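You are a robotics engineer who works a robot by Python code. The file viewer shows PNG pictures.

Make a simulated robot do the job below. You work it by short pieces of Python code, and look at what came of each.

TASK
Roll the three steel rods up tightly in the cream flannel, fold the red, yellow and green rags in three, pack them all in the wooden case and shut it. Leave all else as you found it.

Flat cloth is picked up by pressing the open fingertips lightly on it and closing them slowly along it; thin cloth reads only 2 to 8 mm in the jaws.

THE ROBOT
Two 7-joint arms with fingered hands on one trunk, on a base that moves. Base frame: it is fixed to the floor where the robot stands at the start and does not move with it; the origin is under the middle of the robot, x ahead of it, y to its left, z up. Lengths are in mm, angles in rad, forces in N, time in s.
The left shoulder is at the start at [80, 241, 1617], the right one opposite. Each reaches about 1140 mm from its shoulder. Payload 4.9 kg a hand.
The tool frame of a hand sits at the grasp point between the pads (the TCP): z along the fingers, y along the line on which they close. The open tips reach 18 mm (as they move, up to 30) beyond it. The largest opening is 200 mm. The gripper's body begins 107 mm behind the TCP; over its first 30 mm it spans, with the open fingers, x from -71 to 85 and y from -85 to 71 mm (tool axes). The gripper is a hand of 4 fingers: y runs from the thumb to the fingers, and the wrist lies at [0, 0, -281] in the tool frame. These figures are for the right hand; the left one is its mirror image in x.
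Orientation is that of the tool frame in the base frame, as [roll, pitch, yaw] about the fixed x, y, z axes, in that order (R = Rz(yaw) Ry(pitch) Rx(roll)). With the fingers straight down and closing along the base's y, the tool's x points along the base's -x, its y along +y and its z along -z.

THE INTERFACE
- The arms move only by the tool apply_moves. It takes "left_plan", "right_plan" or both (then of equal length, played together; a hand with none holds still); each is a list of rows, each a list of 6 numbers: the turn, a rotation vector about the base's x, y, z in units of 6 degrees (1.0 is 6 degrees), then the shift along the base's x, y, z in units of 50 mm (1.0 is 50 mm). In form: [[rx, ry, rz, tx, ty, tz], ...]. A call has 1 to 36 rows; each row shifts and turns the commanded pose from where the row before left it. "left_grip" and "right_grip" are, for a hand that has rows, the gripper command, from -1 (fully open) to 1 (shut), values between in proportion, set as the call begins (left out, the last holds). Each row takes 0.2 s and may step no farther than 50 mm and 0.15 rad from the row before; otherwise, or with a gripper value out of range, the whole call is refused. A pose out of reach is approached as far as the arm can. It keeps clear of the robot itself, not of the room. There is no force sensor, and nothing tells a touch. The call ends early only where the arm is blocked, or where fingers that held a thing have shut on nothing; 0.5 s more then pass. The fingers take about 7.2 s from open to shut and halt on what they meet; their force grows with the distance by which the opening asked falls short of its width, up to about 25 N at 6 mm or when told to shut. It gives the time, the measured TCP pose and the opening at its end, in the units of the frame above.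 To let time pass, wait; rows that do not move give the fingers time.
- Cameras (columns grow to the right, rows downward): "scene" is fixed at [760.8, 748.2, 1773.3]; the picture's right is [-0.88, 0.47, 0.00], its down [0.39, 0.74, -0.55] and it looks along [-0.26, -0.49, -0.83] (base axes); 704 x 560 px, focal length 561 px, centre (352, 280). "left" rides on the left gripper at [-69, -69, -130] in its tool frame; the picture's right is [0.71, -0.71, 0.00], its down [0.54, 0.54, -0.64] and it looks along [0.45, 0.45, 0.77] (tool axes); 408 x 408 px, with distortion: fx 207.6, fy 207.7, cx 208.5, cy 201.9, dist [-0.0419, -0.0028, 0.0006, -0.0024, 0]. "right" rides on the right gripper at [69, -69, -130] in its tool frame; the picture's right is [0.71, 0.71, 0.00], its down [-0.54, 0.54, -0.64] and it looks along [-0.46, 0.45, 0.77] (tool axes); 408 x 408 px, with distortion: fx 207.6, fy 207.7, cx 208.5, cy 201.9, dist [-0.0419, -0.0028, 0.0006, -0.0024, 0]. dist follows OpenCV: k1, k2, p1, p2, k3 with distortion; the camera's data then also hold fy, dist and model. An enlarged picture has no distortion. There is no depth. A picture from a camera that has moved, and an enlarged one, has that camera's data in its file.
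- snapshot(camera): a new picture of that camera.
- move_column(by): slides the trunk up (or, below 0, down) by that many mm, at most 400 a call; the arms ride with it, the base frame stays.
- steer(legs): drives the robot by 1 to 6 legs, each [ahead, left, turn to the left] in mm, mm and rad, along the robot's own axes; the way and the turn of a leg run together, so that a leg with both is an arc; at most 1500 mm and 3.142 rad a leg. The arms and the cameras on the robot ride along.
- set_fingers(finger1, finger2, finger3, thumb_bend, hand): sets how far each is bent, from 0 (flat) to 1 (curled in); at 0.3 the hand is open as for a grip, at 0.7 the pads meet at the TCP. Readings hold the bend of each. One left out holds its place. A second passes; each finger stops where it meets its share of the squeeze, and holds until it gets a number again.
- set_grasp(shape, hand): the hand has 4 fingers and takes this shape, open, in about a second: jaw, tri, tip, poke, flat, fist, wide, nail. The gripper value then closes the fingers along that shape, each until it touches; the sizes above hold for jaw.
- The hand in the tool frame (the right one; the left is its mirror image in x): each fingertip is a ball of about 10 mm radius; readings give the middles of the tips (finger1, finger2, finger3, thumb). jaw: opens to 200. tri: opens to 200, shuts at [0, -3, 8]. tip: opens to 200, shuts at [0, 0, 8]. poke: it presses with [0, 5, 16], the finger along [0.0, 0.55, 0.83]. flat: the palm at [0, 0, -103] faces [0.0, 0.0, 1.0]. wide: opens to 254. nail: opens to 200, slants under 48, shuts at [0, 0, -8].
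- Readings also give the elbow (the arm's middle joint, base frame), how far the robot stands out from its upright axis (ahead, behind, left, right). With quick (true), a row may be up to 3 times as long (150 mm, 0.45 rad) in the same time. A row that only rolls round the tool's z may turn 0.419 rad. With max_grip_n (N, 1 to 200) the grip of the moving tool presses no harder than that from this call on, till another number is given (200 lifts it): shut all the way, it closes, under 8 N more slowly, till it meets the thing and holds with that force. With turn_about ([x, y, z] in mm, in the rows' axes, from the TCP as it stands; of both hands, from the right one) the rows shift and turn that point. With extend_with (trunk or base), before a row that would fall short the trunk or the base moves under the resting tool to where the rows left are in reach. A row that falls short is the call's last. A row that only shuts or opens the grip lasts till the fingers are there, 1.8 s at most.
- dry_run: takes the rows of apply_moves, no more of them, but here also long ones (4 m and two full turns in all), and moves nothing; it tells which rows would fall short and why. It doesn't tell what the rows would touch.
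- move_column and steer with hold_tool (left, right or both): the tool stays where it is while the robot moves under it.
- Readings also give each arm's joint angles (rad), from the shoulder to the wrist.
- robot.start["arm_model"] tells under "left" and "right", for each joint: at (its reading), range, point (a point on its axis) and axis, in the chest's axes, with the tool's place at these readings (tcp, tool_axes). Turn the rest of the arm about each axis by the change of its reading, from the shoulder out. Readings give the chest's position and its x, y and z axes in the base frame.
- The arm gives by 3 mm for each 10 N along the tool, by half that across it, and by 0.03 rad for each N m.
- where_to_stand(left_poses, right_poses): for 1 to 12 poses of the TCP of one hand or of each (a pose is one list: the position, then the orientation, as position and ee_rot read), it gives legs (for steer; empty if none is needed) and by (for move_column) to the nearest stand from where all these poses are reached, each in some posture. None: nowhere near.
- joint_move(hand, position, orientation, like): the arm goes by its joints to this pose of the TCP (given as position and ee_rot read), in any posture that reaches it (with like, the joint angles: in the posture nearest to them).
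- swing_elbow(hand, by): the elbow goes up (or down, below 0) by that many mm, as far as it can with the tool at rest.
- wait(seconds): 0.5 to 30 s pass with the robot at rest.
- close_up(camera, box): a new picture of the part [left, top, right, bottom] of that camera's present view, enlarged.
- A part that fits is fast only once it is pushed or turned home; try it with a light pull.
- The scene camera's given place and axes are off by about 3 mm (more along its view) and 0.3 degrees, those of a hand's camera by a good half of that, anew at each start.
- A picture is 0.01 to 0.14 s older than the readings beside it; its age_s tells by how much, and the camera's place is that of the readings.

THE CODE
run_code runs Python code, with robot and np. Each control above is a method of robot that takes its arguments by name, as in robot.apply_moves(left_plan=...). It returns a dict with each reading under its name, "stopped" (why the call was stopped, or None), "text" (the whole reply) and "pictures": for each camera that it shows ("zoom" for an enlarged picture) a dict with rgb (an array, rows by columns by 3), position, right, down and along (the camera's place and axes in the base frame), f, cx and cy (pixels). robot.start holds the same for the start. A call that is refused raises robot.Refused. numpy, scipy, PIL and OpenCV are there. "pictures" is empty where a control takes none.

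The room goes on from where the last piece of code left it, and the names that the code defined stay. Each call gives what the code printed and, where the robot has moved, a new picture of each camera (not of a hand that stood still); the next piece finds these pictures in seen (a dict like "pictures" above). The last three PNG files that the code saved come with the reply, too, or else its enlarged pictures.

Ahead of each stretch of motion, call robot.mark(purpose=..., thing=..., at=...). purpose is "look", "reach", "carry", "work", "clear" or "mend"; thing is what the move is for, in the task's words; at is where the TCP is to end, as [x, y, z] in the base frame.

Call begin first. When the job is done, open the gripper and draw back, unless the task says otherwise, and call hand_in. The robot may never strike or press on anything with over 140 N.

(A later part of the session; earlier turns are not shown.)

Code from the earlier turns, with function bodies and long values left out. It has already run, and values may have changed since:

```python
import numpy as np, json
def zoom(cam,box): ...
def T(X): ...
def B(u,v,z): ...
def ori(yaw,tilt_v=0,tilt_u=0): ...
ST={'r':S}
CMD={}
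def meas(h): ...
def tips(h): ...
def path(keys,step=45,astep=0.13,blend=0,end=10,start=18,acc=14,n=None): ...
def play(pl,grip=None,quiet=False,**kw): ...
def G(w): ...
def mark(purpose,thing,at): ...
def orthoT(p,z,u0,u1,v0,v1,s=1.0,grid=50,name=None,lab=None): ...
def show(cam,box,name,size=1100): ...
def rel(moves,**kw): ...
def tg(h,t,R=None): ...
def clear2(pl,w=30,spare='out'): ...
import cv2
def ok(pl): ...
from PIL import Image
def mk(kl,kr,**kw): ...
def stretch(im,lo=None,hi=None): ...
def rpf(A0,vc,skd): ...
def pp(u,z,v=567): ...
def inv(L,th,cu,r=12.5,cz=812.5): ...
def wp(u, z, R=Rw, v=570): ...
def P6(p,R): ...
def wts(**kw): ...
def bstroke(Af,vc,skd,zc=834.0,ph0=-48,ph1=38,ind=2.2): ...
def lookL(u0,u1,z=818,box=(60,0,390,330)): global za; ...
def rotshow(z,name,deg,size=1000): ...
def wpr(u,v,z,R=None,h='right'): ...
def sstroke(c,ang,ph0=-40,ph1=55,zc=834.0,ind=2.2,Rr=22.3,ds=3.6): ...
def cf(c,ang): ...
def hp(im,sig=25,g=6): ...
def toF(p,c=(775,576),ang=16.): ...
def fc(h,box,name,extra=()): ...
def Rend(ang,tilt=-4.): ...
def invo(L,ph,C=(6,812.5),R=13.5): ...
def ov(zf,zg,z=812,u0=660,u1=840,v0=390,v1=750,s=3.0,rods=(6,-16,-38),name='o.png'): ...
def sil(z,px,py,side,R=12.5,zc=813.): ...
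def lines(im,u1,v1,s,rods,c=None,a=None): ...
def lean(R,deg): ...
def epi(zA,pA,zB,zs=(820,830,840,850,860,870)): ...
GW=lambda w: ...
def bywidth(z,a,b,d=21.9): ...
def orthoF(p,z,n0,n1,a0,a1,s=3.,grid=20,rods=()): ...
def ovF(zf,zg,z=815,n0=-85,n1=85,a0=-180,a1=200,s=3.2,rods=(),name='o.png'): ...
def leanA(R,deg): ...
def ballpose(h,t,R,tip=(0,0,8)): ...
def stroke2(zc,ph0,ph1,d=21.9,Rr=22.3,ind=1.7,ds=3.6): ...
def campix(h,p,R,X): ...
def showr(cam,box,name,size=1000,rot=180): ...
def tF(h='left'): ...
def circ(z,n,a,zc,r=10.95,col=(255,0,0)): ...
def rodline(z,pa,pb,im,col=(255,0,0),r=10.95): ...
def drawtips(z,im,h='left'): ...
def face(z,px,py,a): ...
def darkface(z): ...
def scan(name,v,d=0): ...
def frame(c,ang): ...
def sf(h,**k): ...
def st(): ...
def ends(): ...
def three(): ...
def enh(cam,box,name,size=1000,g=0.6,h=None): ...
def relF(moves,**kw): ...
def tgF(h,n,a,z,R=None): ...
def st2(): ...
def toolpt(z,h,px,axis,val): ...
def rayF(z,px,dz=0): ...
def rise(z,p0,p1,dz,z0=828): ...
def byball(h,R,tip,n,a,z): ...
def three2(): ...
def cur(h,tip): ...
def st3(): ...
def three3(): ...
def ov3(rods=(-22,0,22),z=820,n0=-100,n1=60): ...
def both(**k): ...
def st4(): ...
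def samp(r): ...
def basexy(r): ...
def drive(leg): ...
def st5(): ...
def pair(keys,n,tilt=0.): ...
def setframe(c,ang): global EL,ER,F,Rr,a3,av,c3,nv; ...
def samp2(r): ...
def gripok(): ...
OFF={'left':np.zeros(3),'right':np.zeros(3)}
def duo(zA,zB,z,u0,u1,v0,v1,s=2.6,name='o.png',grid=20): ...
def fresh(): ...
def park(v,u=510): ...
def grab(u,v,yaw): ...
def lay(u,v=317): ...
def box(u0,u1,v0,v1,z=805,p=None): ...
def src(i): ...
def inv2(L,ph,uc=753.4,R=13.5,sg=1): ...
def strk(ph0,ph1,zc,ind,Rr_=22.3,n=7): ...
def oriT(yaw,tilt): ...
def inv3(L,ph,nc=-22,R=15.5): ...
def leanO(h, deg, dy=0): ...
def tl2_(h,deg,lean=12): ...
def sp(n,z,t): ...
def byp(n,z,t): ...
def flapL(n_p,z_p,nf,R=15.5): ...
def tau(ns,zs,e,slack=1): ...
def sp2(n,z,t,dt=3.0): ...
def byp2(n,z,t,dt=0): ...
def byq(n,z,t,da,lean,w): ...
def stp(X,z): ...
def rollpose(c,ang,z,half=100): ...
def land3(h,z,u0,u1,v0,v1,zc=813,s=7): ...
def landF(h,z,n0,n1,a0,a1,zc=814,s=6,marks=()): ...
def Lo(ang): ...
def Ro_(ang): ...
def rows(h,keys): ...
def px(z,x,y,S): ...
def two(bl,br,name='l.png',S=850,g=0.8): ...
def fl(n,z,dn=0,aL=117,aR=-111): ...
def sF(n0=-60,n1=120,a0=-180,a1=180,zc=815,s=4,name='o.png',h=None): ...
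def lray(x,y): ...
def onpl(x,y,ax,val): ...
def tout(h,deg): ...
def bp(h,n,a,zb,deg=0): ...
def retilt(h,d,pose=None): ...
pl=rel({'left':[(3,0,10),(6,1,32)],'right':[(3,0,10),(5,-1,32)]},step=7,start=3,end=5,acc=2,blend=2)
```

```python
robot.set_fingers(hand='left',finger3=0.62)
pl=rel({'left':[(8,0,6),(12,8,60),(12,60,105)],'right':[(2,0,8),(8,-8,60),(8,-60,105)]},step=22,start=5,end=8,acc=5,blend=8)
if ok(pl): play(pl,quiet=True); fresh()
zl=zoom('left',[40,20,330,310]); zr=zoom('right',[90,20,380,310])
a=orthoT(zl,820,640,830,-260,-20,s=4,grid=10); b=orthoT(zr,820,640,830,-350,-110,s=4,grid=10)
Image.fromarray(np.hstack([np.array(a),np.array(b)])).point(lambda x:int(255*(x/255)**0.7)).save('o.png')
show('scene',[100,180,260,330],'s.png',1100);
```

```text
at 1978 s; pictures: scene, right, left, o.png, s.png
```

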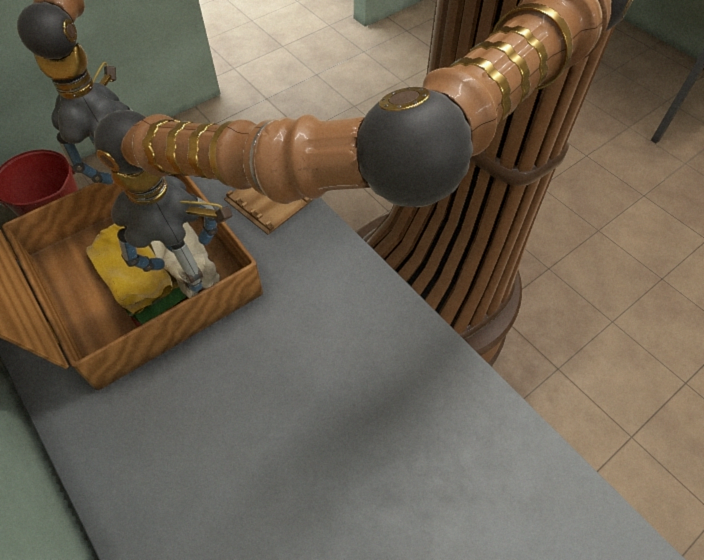

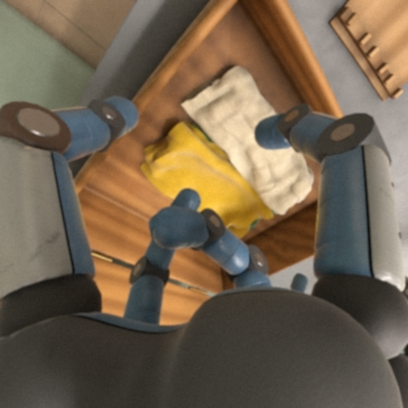

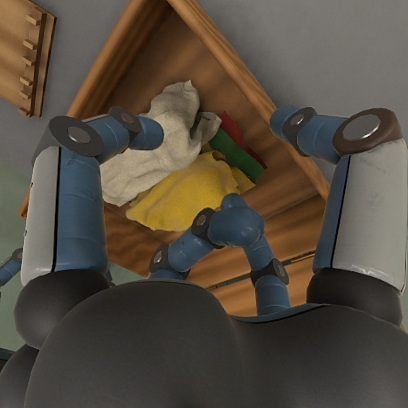

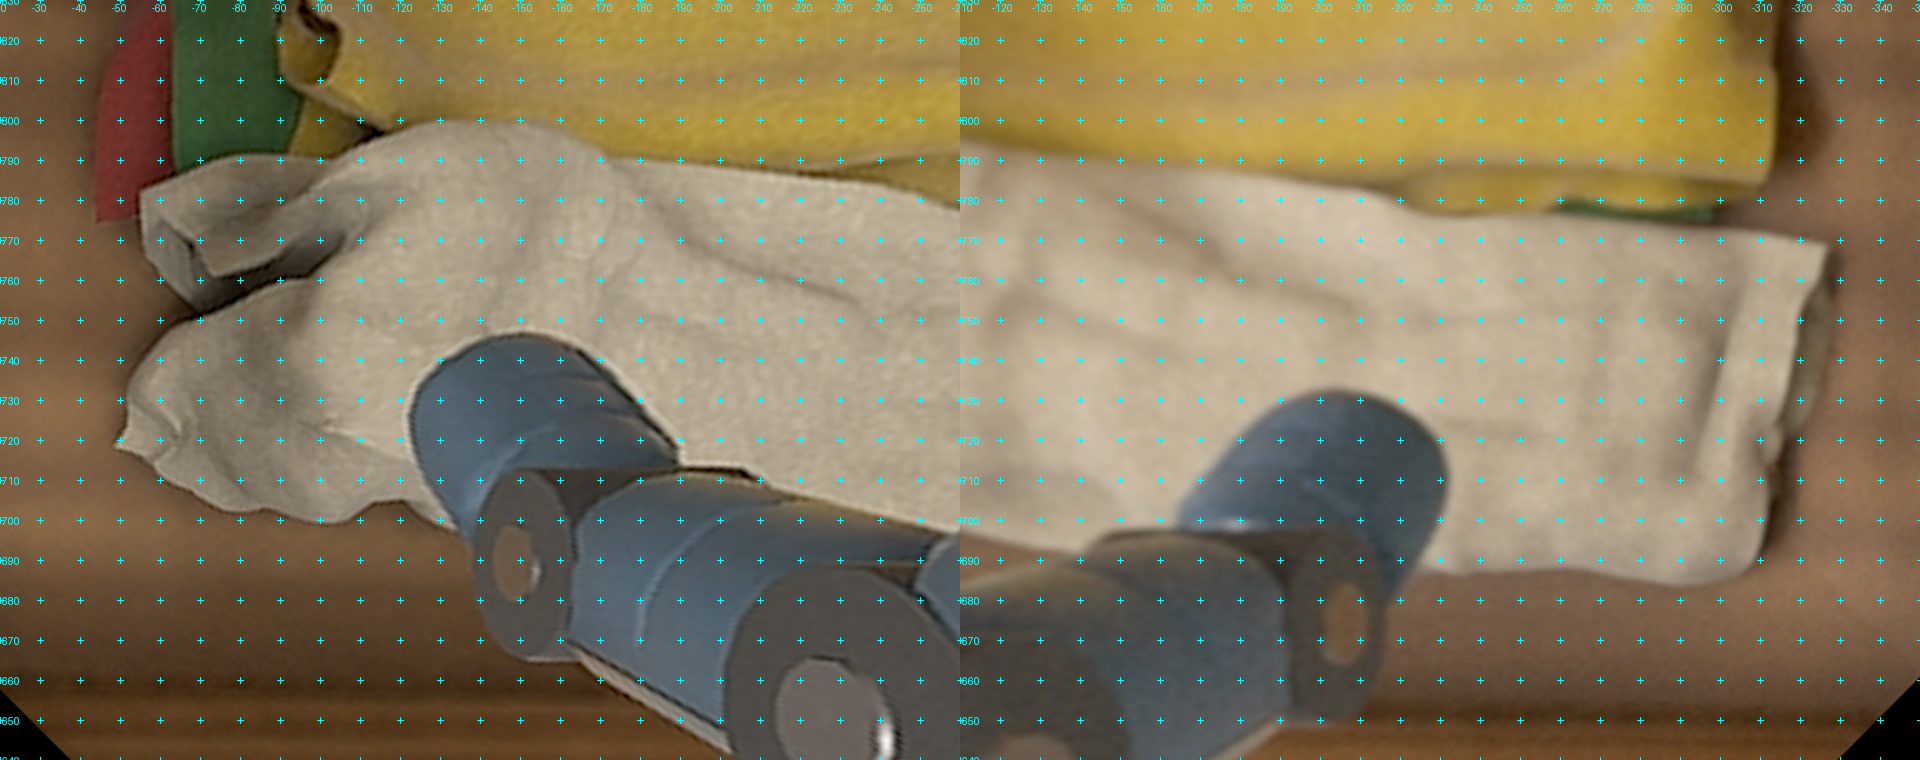

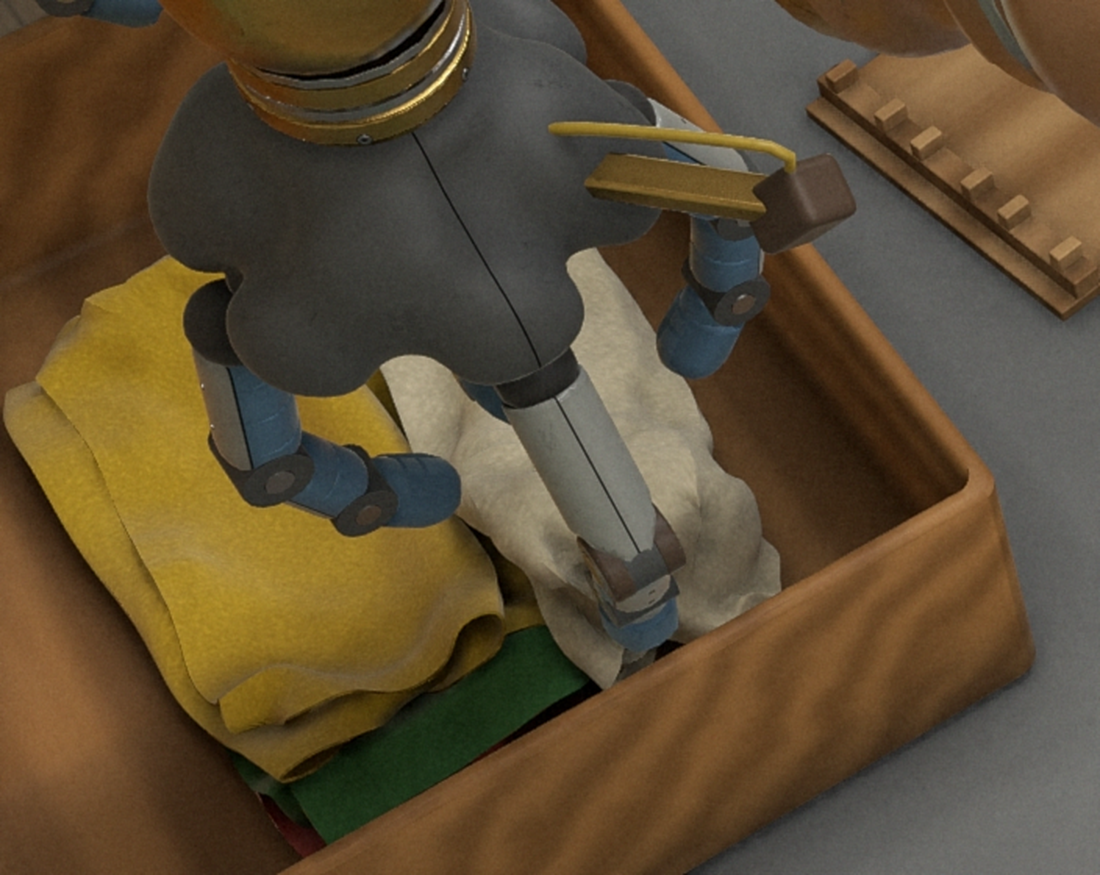

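```python
zl=zoom('left',[90,65,240,215]); zr=zoom('right',[170,55,330,225]); ZL3,ZR3=zl,zr
Image.fromarray(np.array(Image.fromarray(zl['rgb']).resize((1100,1100),Image.LANCZOS))).point(lambda x:int(255*(x/255)**0.75)).save('l.png')
Image.fromarray(np.array(Image.fromarray(zr['rgb']).resize((1100,1100),Image.LANCZOS))).point(lambda x:int(255*(x/255)**1.3)).save('r.png')
print(T(zl['position']),T(zr['position']),T(meas('left')[0]),T(meas('right')[0]))
```

```text
[ 701.2   29.3 1097. ] [ 691.3 -383.1 1098. ] [769.9 -52.8 975. ] [ 760.9 -300.2  974.8]
at 1978 s; pictures: l.png, r.png
```

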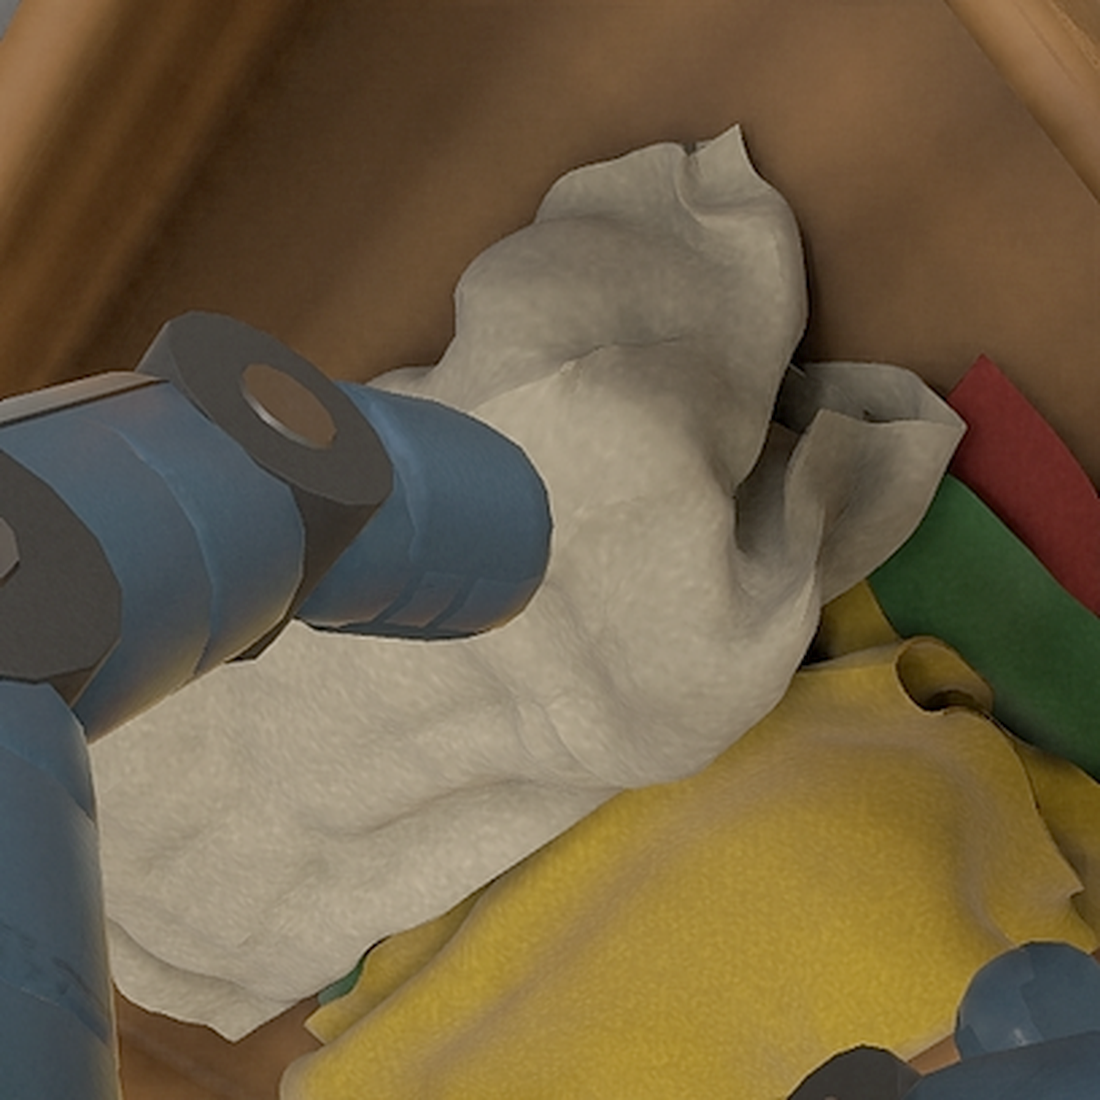

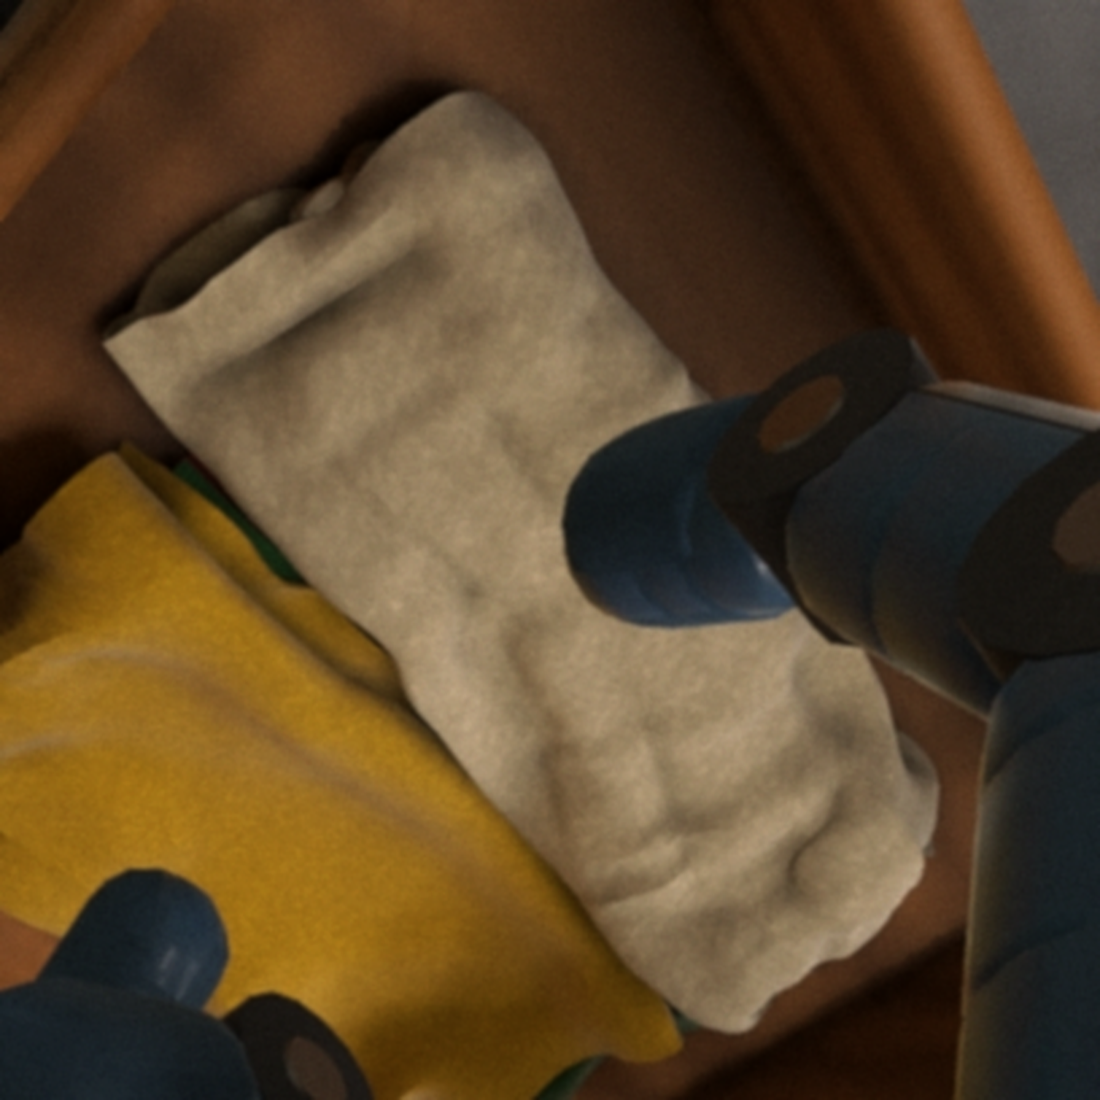

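```python
from scipy.ndimage import gaussian_filter, uniform_filter
zl=zoom('left',[85,70,265,250]); zr=zoom('right',[135,55,325,245])
u0,u1,v0,v1,s=670,900,-340,-30,2.0
def og(z,h): return np.array(orthoT(z,h,u0,u1,v0,v1,s=s,grid=0)).astype(float)
def feat(a):
    g=np.log(a[...,1]+a[...,0]+20); return gaussian_filter(g,1.6)-gaussian_filter(g,9), (a[...,2]>a[...,0]*1.05)|(a.sum(2)<60)
hs=np.arange(806,866,1.0); C=[]
for h in hs:
    (a,ma),(b,mb)=feat(og(zl,h)),feat(og(zr,h)); w=(~(gaussian_filter((ma|mb).astype(float),5)>0.05)).astype(float)
    G_=lambda x:gaussian_filter(x*w,9)
    C.append(G_(a*b)/np.sqrt(G_(a*a)*G_(b*b)+1e-12)*(gaussian_filter(w,9)>0.5))
C=np.array(C); Hm=hs[C.argmax(0)]; Q=C.max(0)
for v in range(-80,-321,-20):
    j=int((v1-v)*s); print(v,' '.join(('%3d'%(Hm[int((u1-u)*s),j]-800) if Q[int((u1-u)*s),j]>0.55 else '  .') for u in range(690,881,10)))
print('    ',' '.join('%3d'%u for u in range(690,881,10)))
col=cv2.applyColorMap(((Hm-806)/60*255).astype(np.uint8),cv2.COLORMAP_JET)[...,::-1].copy(); col[Q<0.55]=0
Image.fromarray(np.hstack([og(zl,834).astype(np.uint8),og(zr,834).astype(np.uint8),col])).save('o.png')
```

```text
-80   .  32   .   .  65  65  42   .   .  22   .   .   .  63  61   6  59  49  52   .
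-100  55  17   .  23  57  20  21  62  56  54  54  54   .  42  41  42  49  48   .  38
-120   .   .   .   .   .  34  40   .  18  58  58  52   .   .   .  65  26  25  33  34
-140   .   .   .   .   .  57   .  56  45   .  55   .   .   .  23  22  23   .   .   .
-160   .   .   .  55  50   .  48   .   .  46  47  46   .   .   .   .  65   .   .   .
-180   .   .  59  36  24  51   .  36  37  52  51  29  26   .   .   .   .   .   .  26
-200   .   .   .   .   .  46  43  40  45  45  44  30  21  18   .   .   .  51   .   .
-220   .   .   .   .  54   .  38  50  45   .   .  32  24   9   8   .   .   .   .   .
-240   .   .   .   .   .   .   .  57   .   .  18  16  21   6   .   .   .   .   .   .
-260   .   .  29   .   .   .  26  60  20  65  55  33  38  30   .   .   .  31   .  40
-280   .   .   .   .   .  46   .  41  40  53  51  28   6   .   .   .  37  38  33   .
-300   .   .   .   .   .  29   .  31  32   .  38  41  42   .  44  42  42   .   .   .
-320   .   .   .   .   .  29   .  21  20   .   .   .   .   .   .   .   .   .  13  13
     690 700 710 720 730 740 750 760 770 780 790 800 810 820 830 840 850 860 870 880
at 1978 s; pictures: o.png
```

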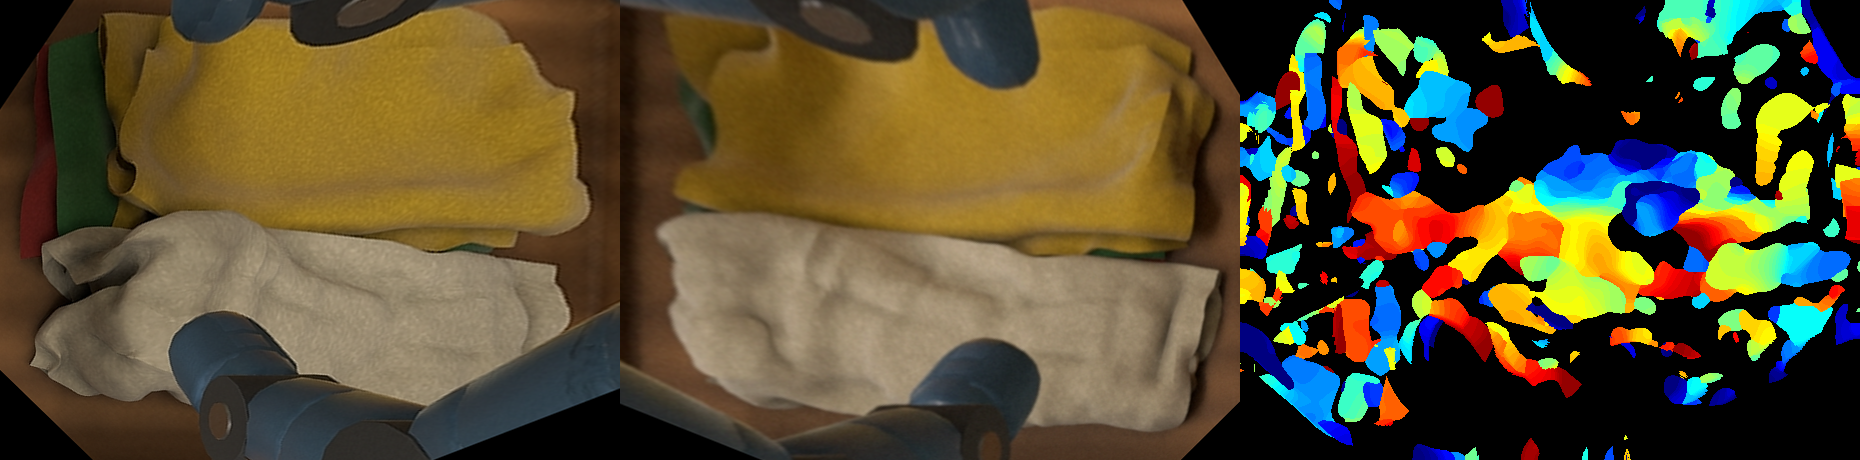

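```python
ZA=zoom('left',[80,70,270,260])
mark('clear','flannel roll with the three steel rods',B(830,10,975))
pl=rel({'left':[(62,40,0)]},step=22,start=8,end=8,acc=7)
if ok(pl): play(pl,quiet=True); fresh()
ZB=zoom('left',[40,70,230,260])
def sweep(ZA,ZB,u0=670,u1=900,v0=-340,v1=-30,s=2.0,h0=804,h1=875,win=7,thr=0.6,step=10):
    def og(z,h): return np.array(orthoT(z,h,u0,u1,v0,v1,s=s,grid=0)).astype(float)
    def feat(a):
        g=np.log(a[...,1]+a[...,0]+20); return gaussian_filter(g,1.0)-gaussian_filter(g,5), (a[...,2]>a[...,0]*1.02)|(a.sum(2)<60)
    hs=np.arange(h0,h1,1.0); C=[]
    for h in hs:
        (a,ma),(b,mb)=feat(og(ZA,h)),feat(og(ZB,h)); w=(~(gaussian_filter((ma|mb).astype(float),3)>0.05)).astype(float)
        G_=lambda x:gaussian_filter(x*w,win)
        C.append(G_(a*b)/np.sqrt(G_(a*a)*G_(b*b)+1e-12)*(gaussian_filter(w,win)>0.5))
    C=np.array(C); Hm=hs[C.argmax(0)]; Q=C.max(0)
    us=range(u0+10,u1-9,step)
    for v in range(v1-30,v0+9,-20):
        j=int((v1-v)*s); print('%4d'%v,' '.join(('%3d'%(Hm[int((u1-u)*s),j]-800) if Q[int((u1-u)*s),j]>thr else '  .') for u in us))
    print('    ',' '.join('%3d'%u for u in us))
    col=cv2.applyColorMap(((Hm-h0)/(h1-h0)*255).astype(np.uint8),cv2.COLORMAP_JET)[...,::-1].copy(); col[Q<thr]=0
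    Image.fromarray(np.hstack([og(ZA,834).astype(np.uint8),og(ZB,834).astype(np.uint8),col])).save('o.png'); return Hm,Q
Hm,Q=sweep(ZA,ZB,thr=0.5)
show('scene',[100,190,260,330],'s.png',1100);
```

```text
-60   .   .   .  57  17  19  24   7  15   9   .  40  14  15  21  21  29  28  29  30   .   .
 -80   .   .  10  10  34  33  33  33   .   .   .   .   .  43  40  38  33  46  46  47  47  47
-100   .   .  28  32   .   .   .   .   .   .   .   .   .  45  32  30  42  47  44  41  40  40
-120   7   .  28   .   .   .   .   .   .   .   .  60   .   .   .  23  23  24   .  39   .   .
-140   4   .  48   .   .   .   .   .   .   .   .   .   .   .  21  20  21  21  22  26   .   .
-160   .   .   .   .   .   .   .   .   .   .   .   .   .   .  18  17  18  21  24  29  32  31
-180   .   .  72   .   .   .   .   .   .   .  28  28  28  21  17  16  17  20  25   .  74   .
-200   .   .   .   .   .   .   .   .   .   .  33  33  31  23  18  17  17  19  24   .   .   .
-220   .   .   .   .   .   .   .   .   .   .  35  29  34  29  21  19  18  20  24  26   .   7
-240   .   .   .   .   .   .   .   .   .   .   .  28  39  33  27  22  21  24  29  30  31   .
-260   .   .   .   .   .   .   .   .   .   .   .   .   .  37  29  26  25  27  30  31  32  32
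-280   .   .   .   .   .   .   .   .   .   .   .   .   .   .  33  31  34  32  30  31  34  28
-300   .   .   .   .   .   .   .   .   .   .   .   .   .   .  46  44  41  38  36  32  32  18
-320   .   .   .   .   .   .   .   .   .   .   .   .   .   .   .  36  29  37  34  15  18  18
     680 690 700 710 720 730 740 750 760 770 780 790 800 810 820 830 840 850 860 870 880 890
at 1980 s; pictures: scene, left, o.png, s.png
```

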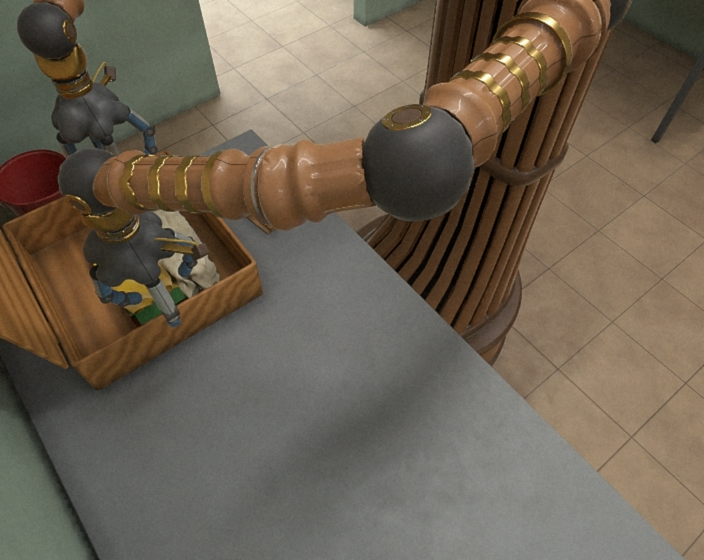

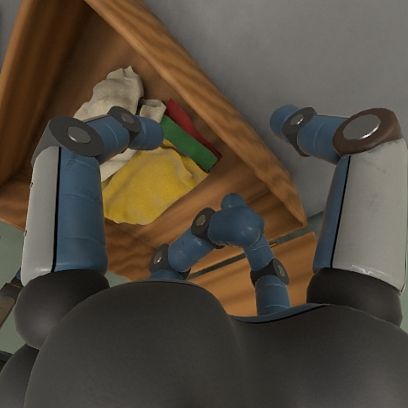

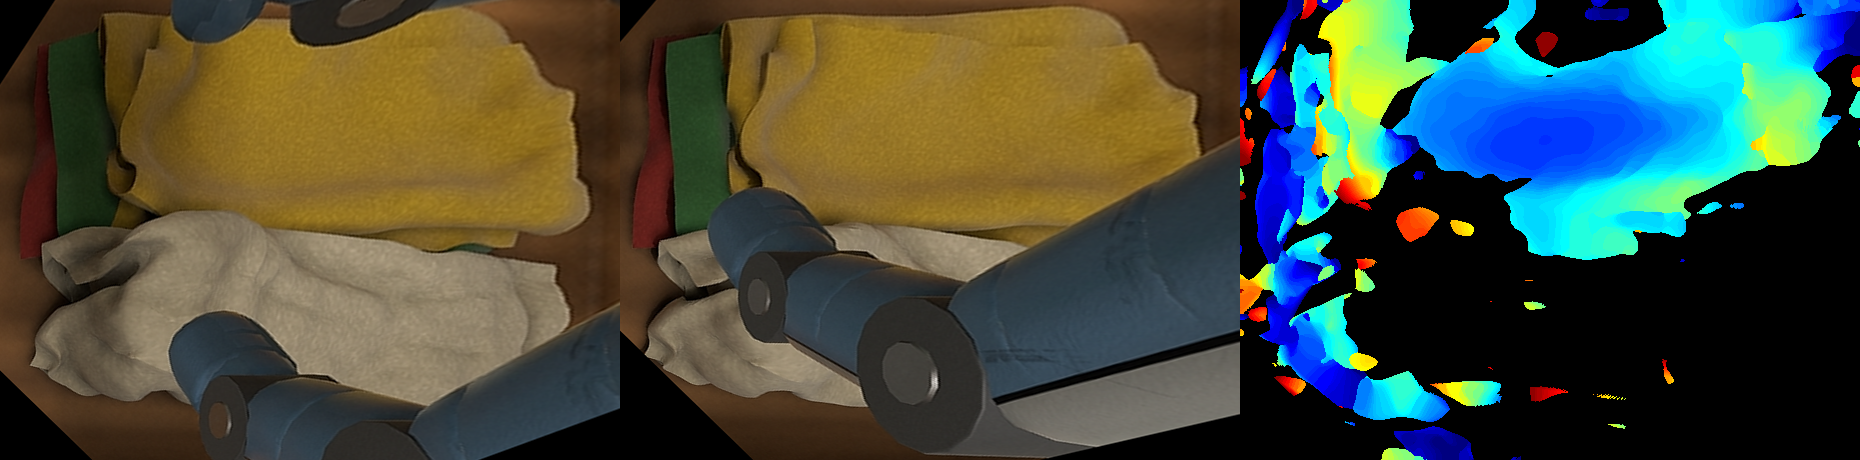

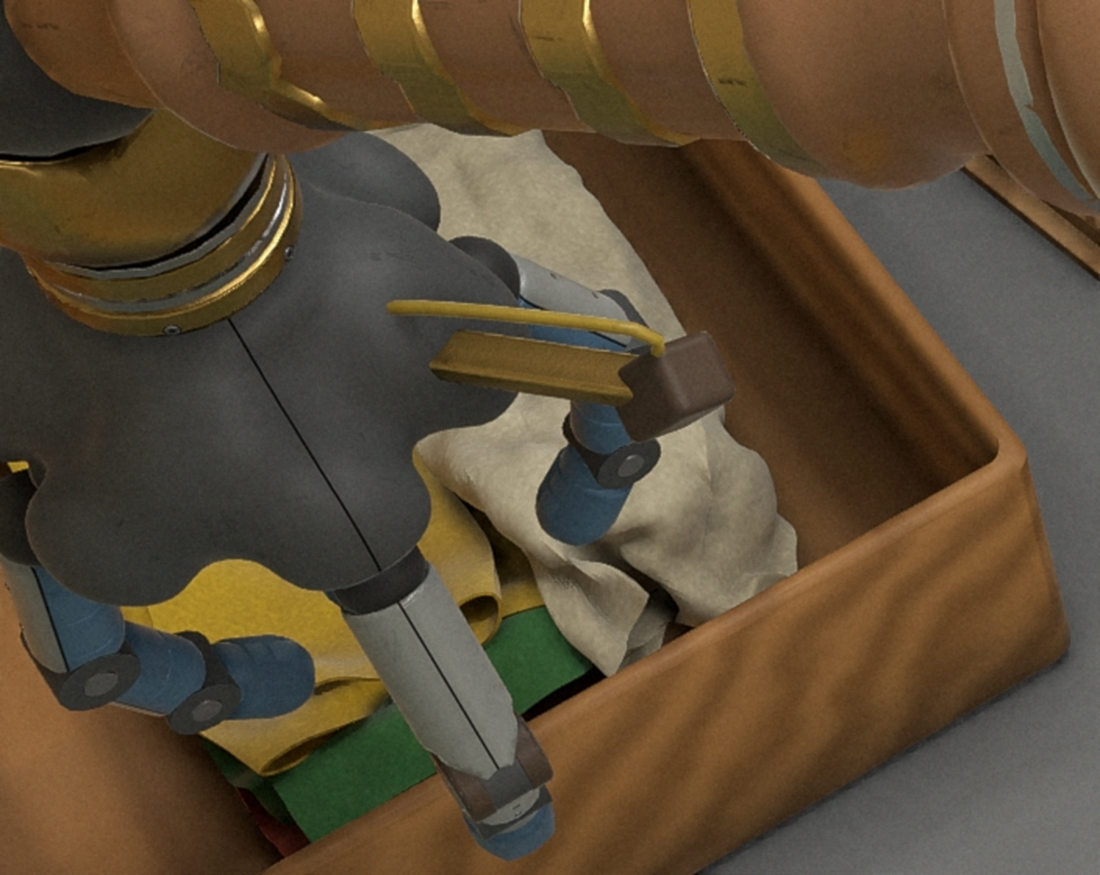

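```python
mark('reach','cream flannel: slack of the roll',B(860,-184,875))
ST['r']=robot.set_fingers(hand='left',finger1=0.40,finger2=0.40,finger3=0.0,thumb_bend=0.1)
RX=ori(-45-180,-6)
pl=path({'left':[tg('left',(825,-90,985),ori(-20-180,-3)),tg('left',(800,-184,975),RX)],'right':[tg('right',(745,-420,990),Ro_(-15)),tg('right',(735,-500,990),Ro_(-30))]},step=18,start=8,end=6,acc=5,blend=10)
print(min(clear2(pl,200)))
if ok(pl): play(pl,quiet=True,max_grip_n=200); fresh()
print(ST['r']['left_fingertips'],np.round(tips('left'),0).tolist())
ZA=zoom('left',[30,20,260,250])
```

```text
76
[[-83.3, 0.2, 9.0], [-0.6, 84.7, 8.1], [140.1, 0.5, -10.1], [0.5, -138.9, -10.8]] [[743.0, -126.0, 960.0], [742.0, -244.0, 961.0], [898.0, -284.0, 996.0], [898.0, -87.0, 996.0]]
at 1985 s; pictures: scene, right, left, 3224_zoom.png
```

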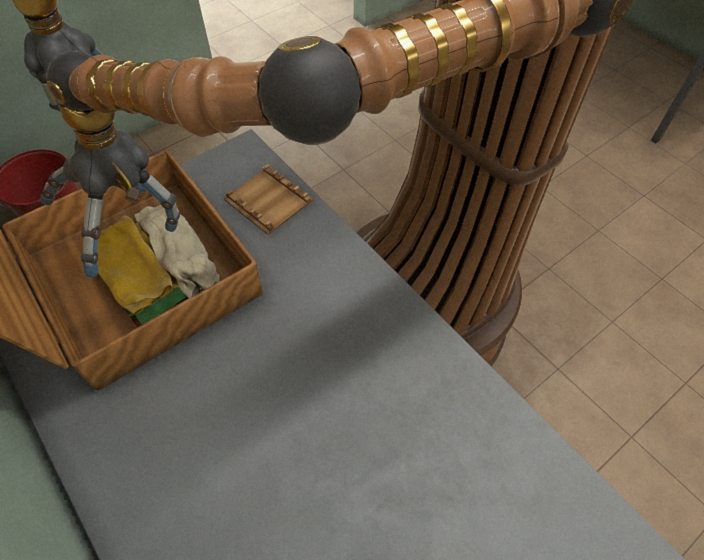

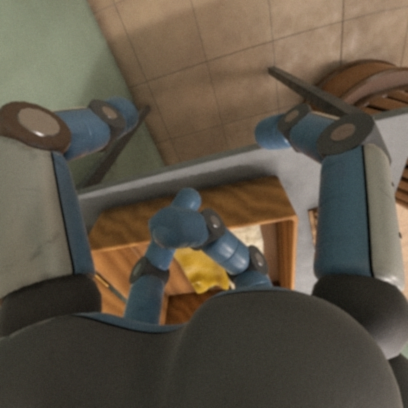

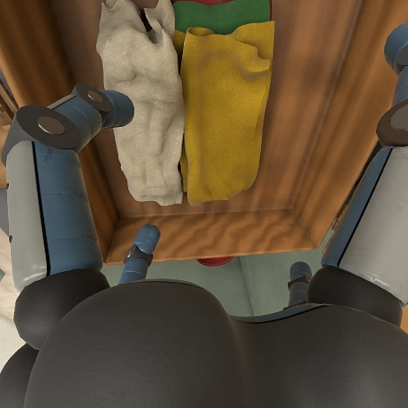

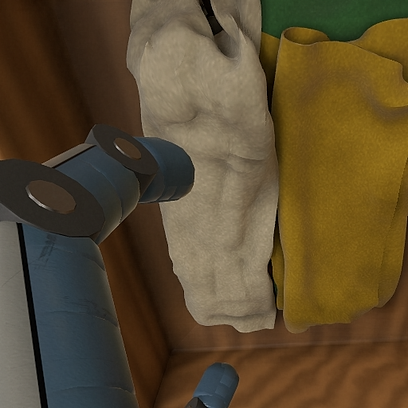

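```python
ZA=zoom('left',[70,0,290,220])
show('scene',[110,190,250,320],'s.png',1100)
pl=path({'left':[tg('left',(842,-184,955),RX)]},step=18,start=8,end=6,acc=6)
if ok(pl): play(pl,quiet=True); fresh()
ZB=zoom('left',[20,0,250,230])
Hm,Q=sweep(ZA,ZB,u0=670,u1=830,s=3.0,win=9,thr=0.45,step=8)
```

```text
-60  10   4  15  28  14  15  17  24   .  25  34  29   .   .   .  11  18  19
 -80  31  34   .  10   .  30  42  46  44  49  40  51  41  41  50  51  30  32
-100   .   .  30  31   .  54  59  60  59  62  42   .  59   .  46  49  48  41
-120   .   .  36  37  39   .   .   .  54  60  64  66  66   .  36  37  33  27
-140   .   .  24   .   .   .   .   .   .   .   .   .   .  40  34  31  27  22
-160   .   .   .   .   .   .   .   .   .   .   .   .   .  35  33  28  22  18
-180   .   .   .   .   .   .   .  43  43  44  41  34  29  27  28  26  21  17
-200   .   .   .   .  33  36  39  39  39  38  32  30  32   .  30  29  22  18
-220   .  24  26  31  31  33  35  37  37  34  31  35  37   .  30  33  28  21
-240   .  32  33  40  41  38  37  37  36  35  39  39  31  30  32  38  32  27
-260   .  28  28   .  39  38  37  37  37  37  38  38  28  35  39  40  37  29
-280  22  23  24   .  39  38  35  35  35  34  32  32   .  39  44  43  38  33
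-300  23  26  26  28  30  27  28  30  30  25  22  24   .  40   .  47  46  45
-320   .  20  21  20  21  23  25  26  26  24  21  18   .  35  37  38  36  36
     680 688 696 704 712 720 728 736 744 752 760 768 776 784 792 800 808 816
at 1986 s; pictures: scene, left, s.png
```

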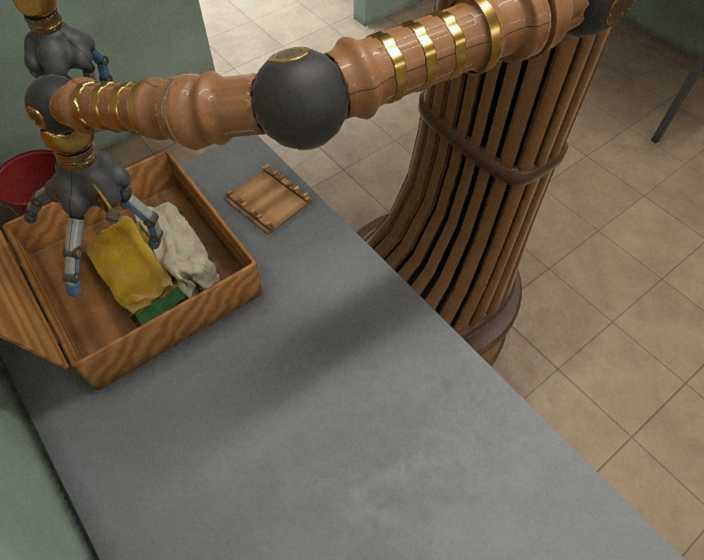

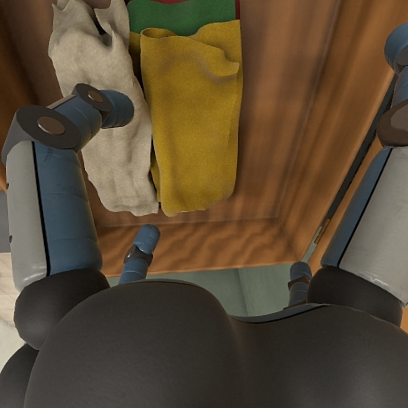

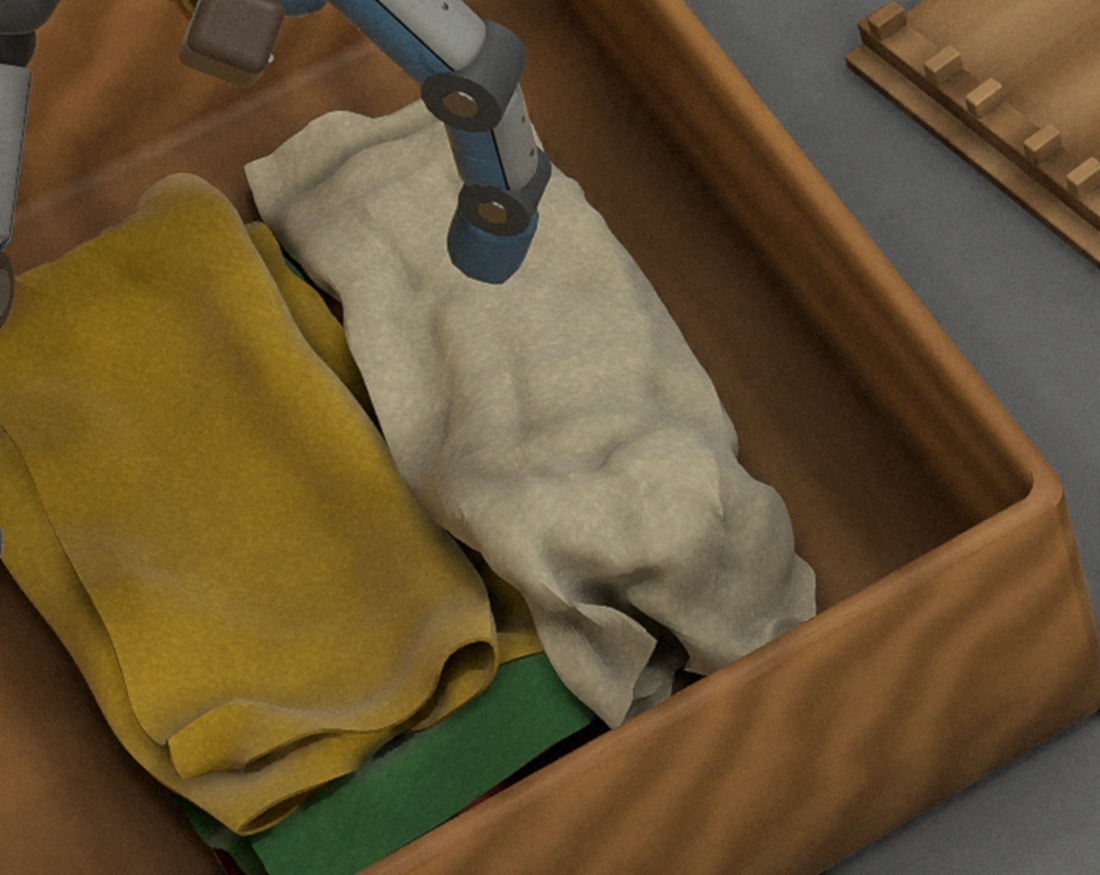

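```python
def tipP(u,z,v=-184,R=None):
    R=RX if R is None else R; ft=np.array(ST['r']['left_fingertips']); m=(ft[0]+ft[1])/2
    return (B(u,v,z)-R.apply(TM)-OFF['left'],R)
TM=np.array([-41.95,42.45,8.55])
def tst():
    r=ST['r']; t=tips('left'); e=meas('left')[0]-CMD['left'][0]-OFF['left']
    print('tips',t[0].round(1),t[1].round(1),'err',T(e).round(1),r['left_fingertips'][:2])
def look(box=(20,40,250,270),name='l.png',S=1000,g=0.7):
    z=zoom('left',box); Image.fromarray(np.array(Image.fromarray(z['rgb']).resize((S,S),Image.LANCZOS))).point(lambda x:int(255*(x/255)**g)).save(name); return z
pl=path({'left':[tipP(803,900),tipP(803,854)]},step=22,start=8,end=5,acc=6,blend=6)
if ok(pl):
    play(pl,quiet=True); fresh(); tst()
    mark('work','cream flannel: tighten the roll',B(745,-184,845))
    play(path({'left':[tipP(790,850),tipP(778,845.5),tipP(766,843),tipP(756,843)]},step=7,start=4,end=3,acc=2,blend=2),quiet=True); tst()
look((0,20,260,280)); show('scene',[110,190,250,320],'s.png',1000);
```

```text
tips [ 803.5 -125.1  853.7] [ 802.2 -243.3  854.6] err [0. 0. 0.] [[-83.3, 0.2, 9.0], [-0.6, 84.7, 8.1]]
tips [ 757.3 -124.9  843.5] [ 756.1 -243.1  844.4] err [0.7 0.  1. ] [[-83.3, 0.2, 9.0], [-0.6, 84.7, 8.1]]
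at 1990 s; pictures: scene, left, l.png, s.png
```

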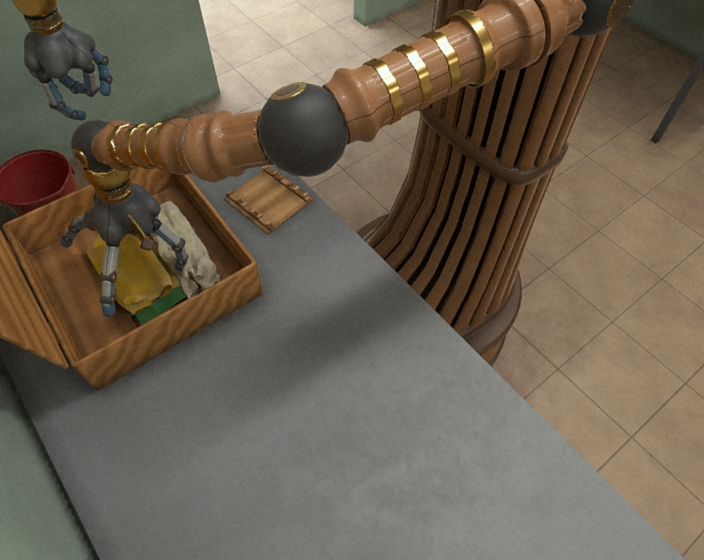

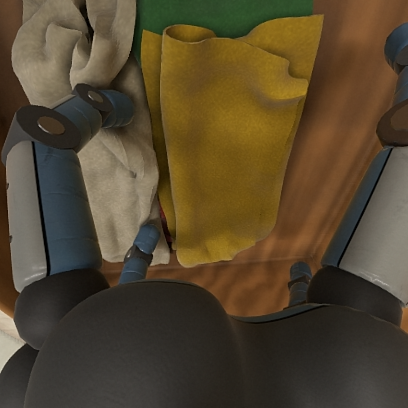

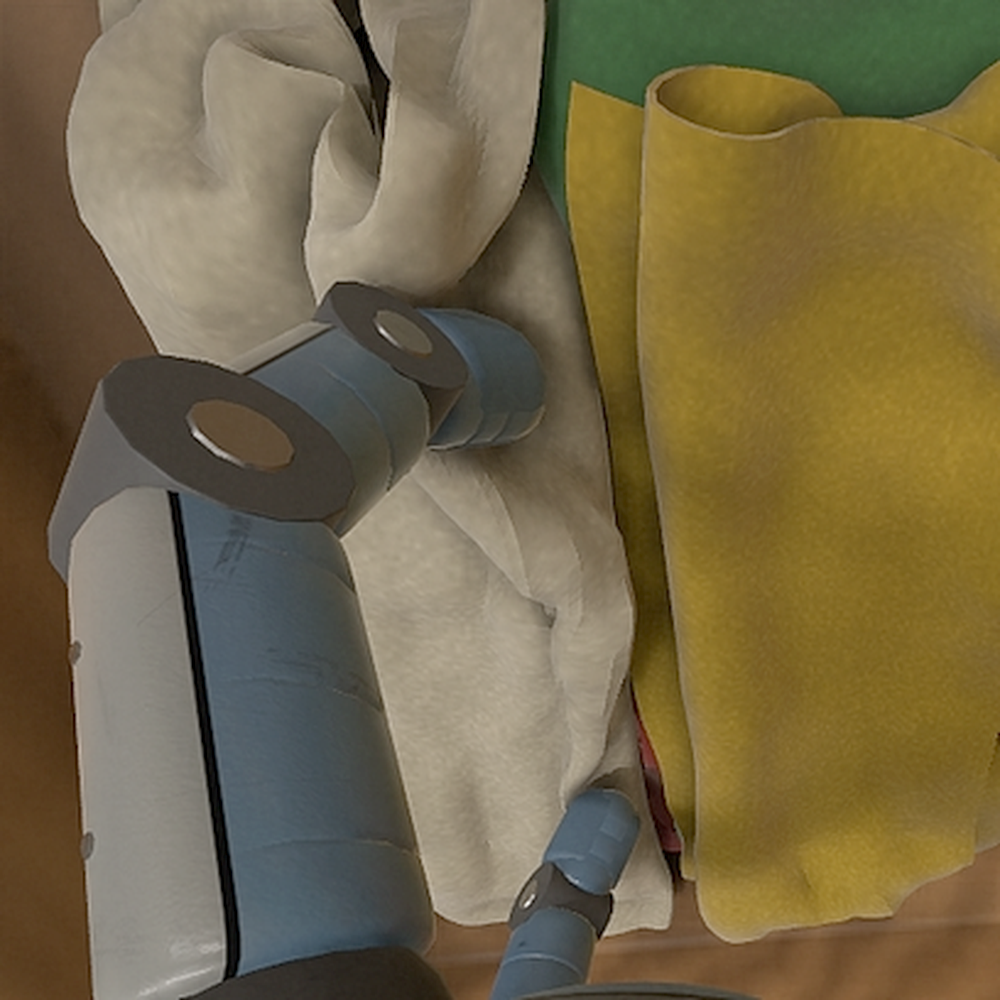

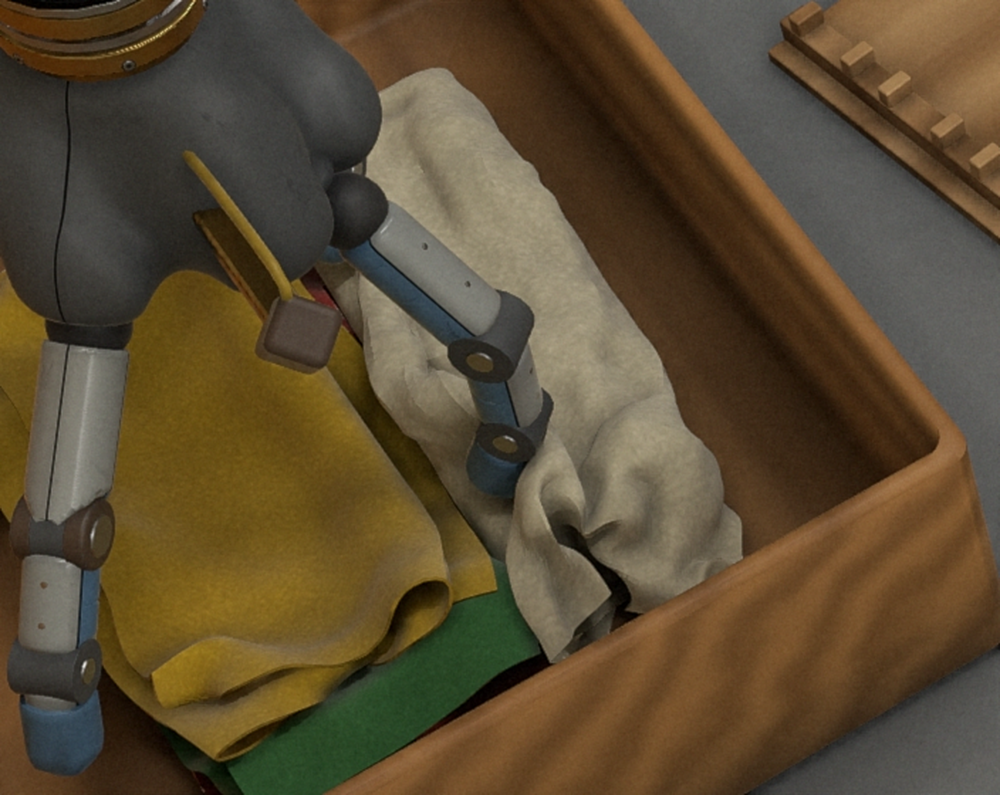

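```python
play(path({'left':[tipP(745,842),tipP(732,841.5)]},step=6,start=4,end=3,acc=2,blend=2),quiet=True); tst()
look((0,20,260,280)); show('scene',[110,190,250,320],'s.png',1000);
```

```text
tips [ 734.  -123.4  843.1] [ 732.1 -242.6  842.4] err [0.7 0.6 0.5] [[-83.4, -1.1, 7.5], [-0.6, 84.7, 8.1]]
at 1991 s; pictures: scene, left, l.png, s.png
```

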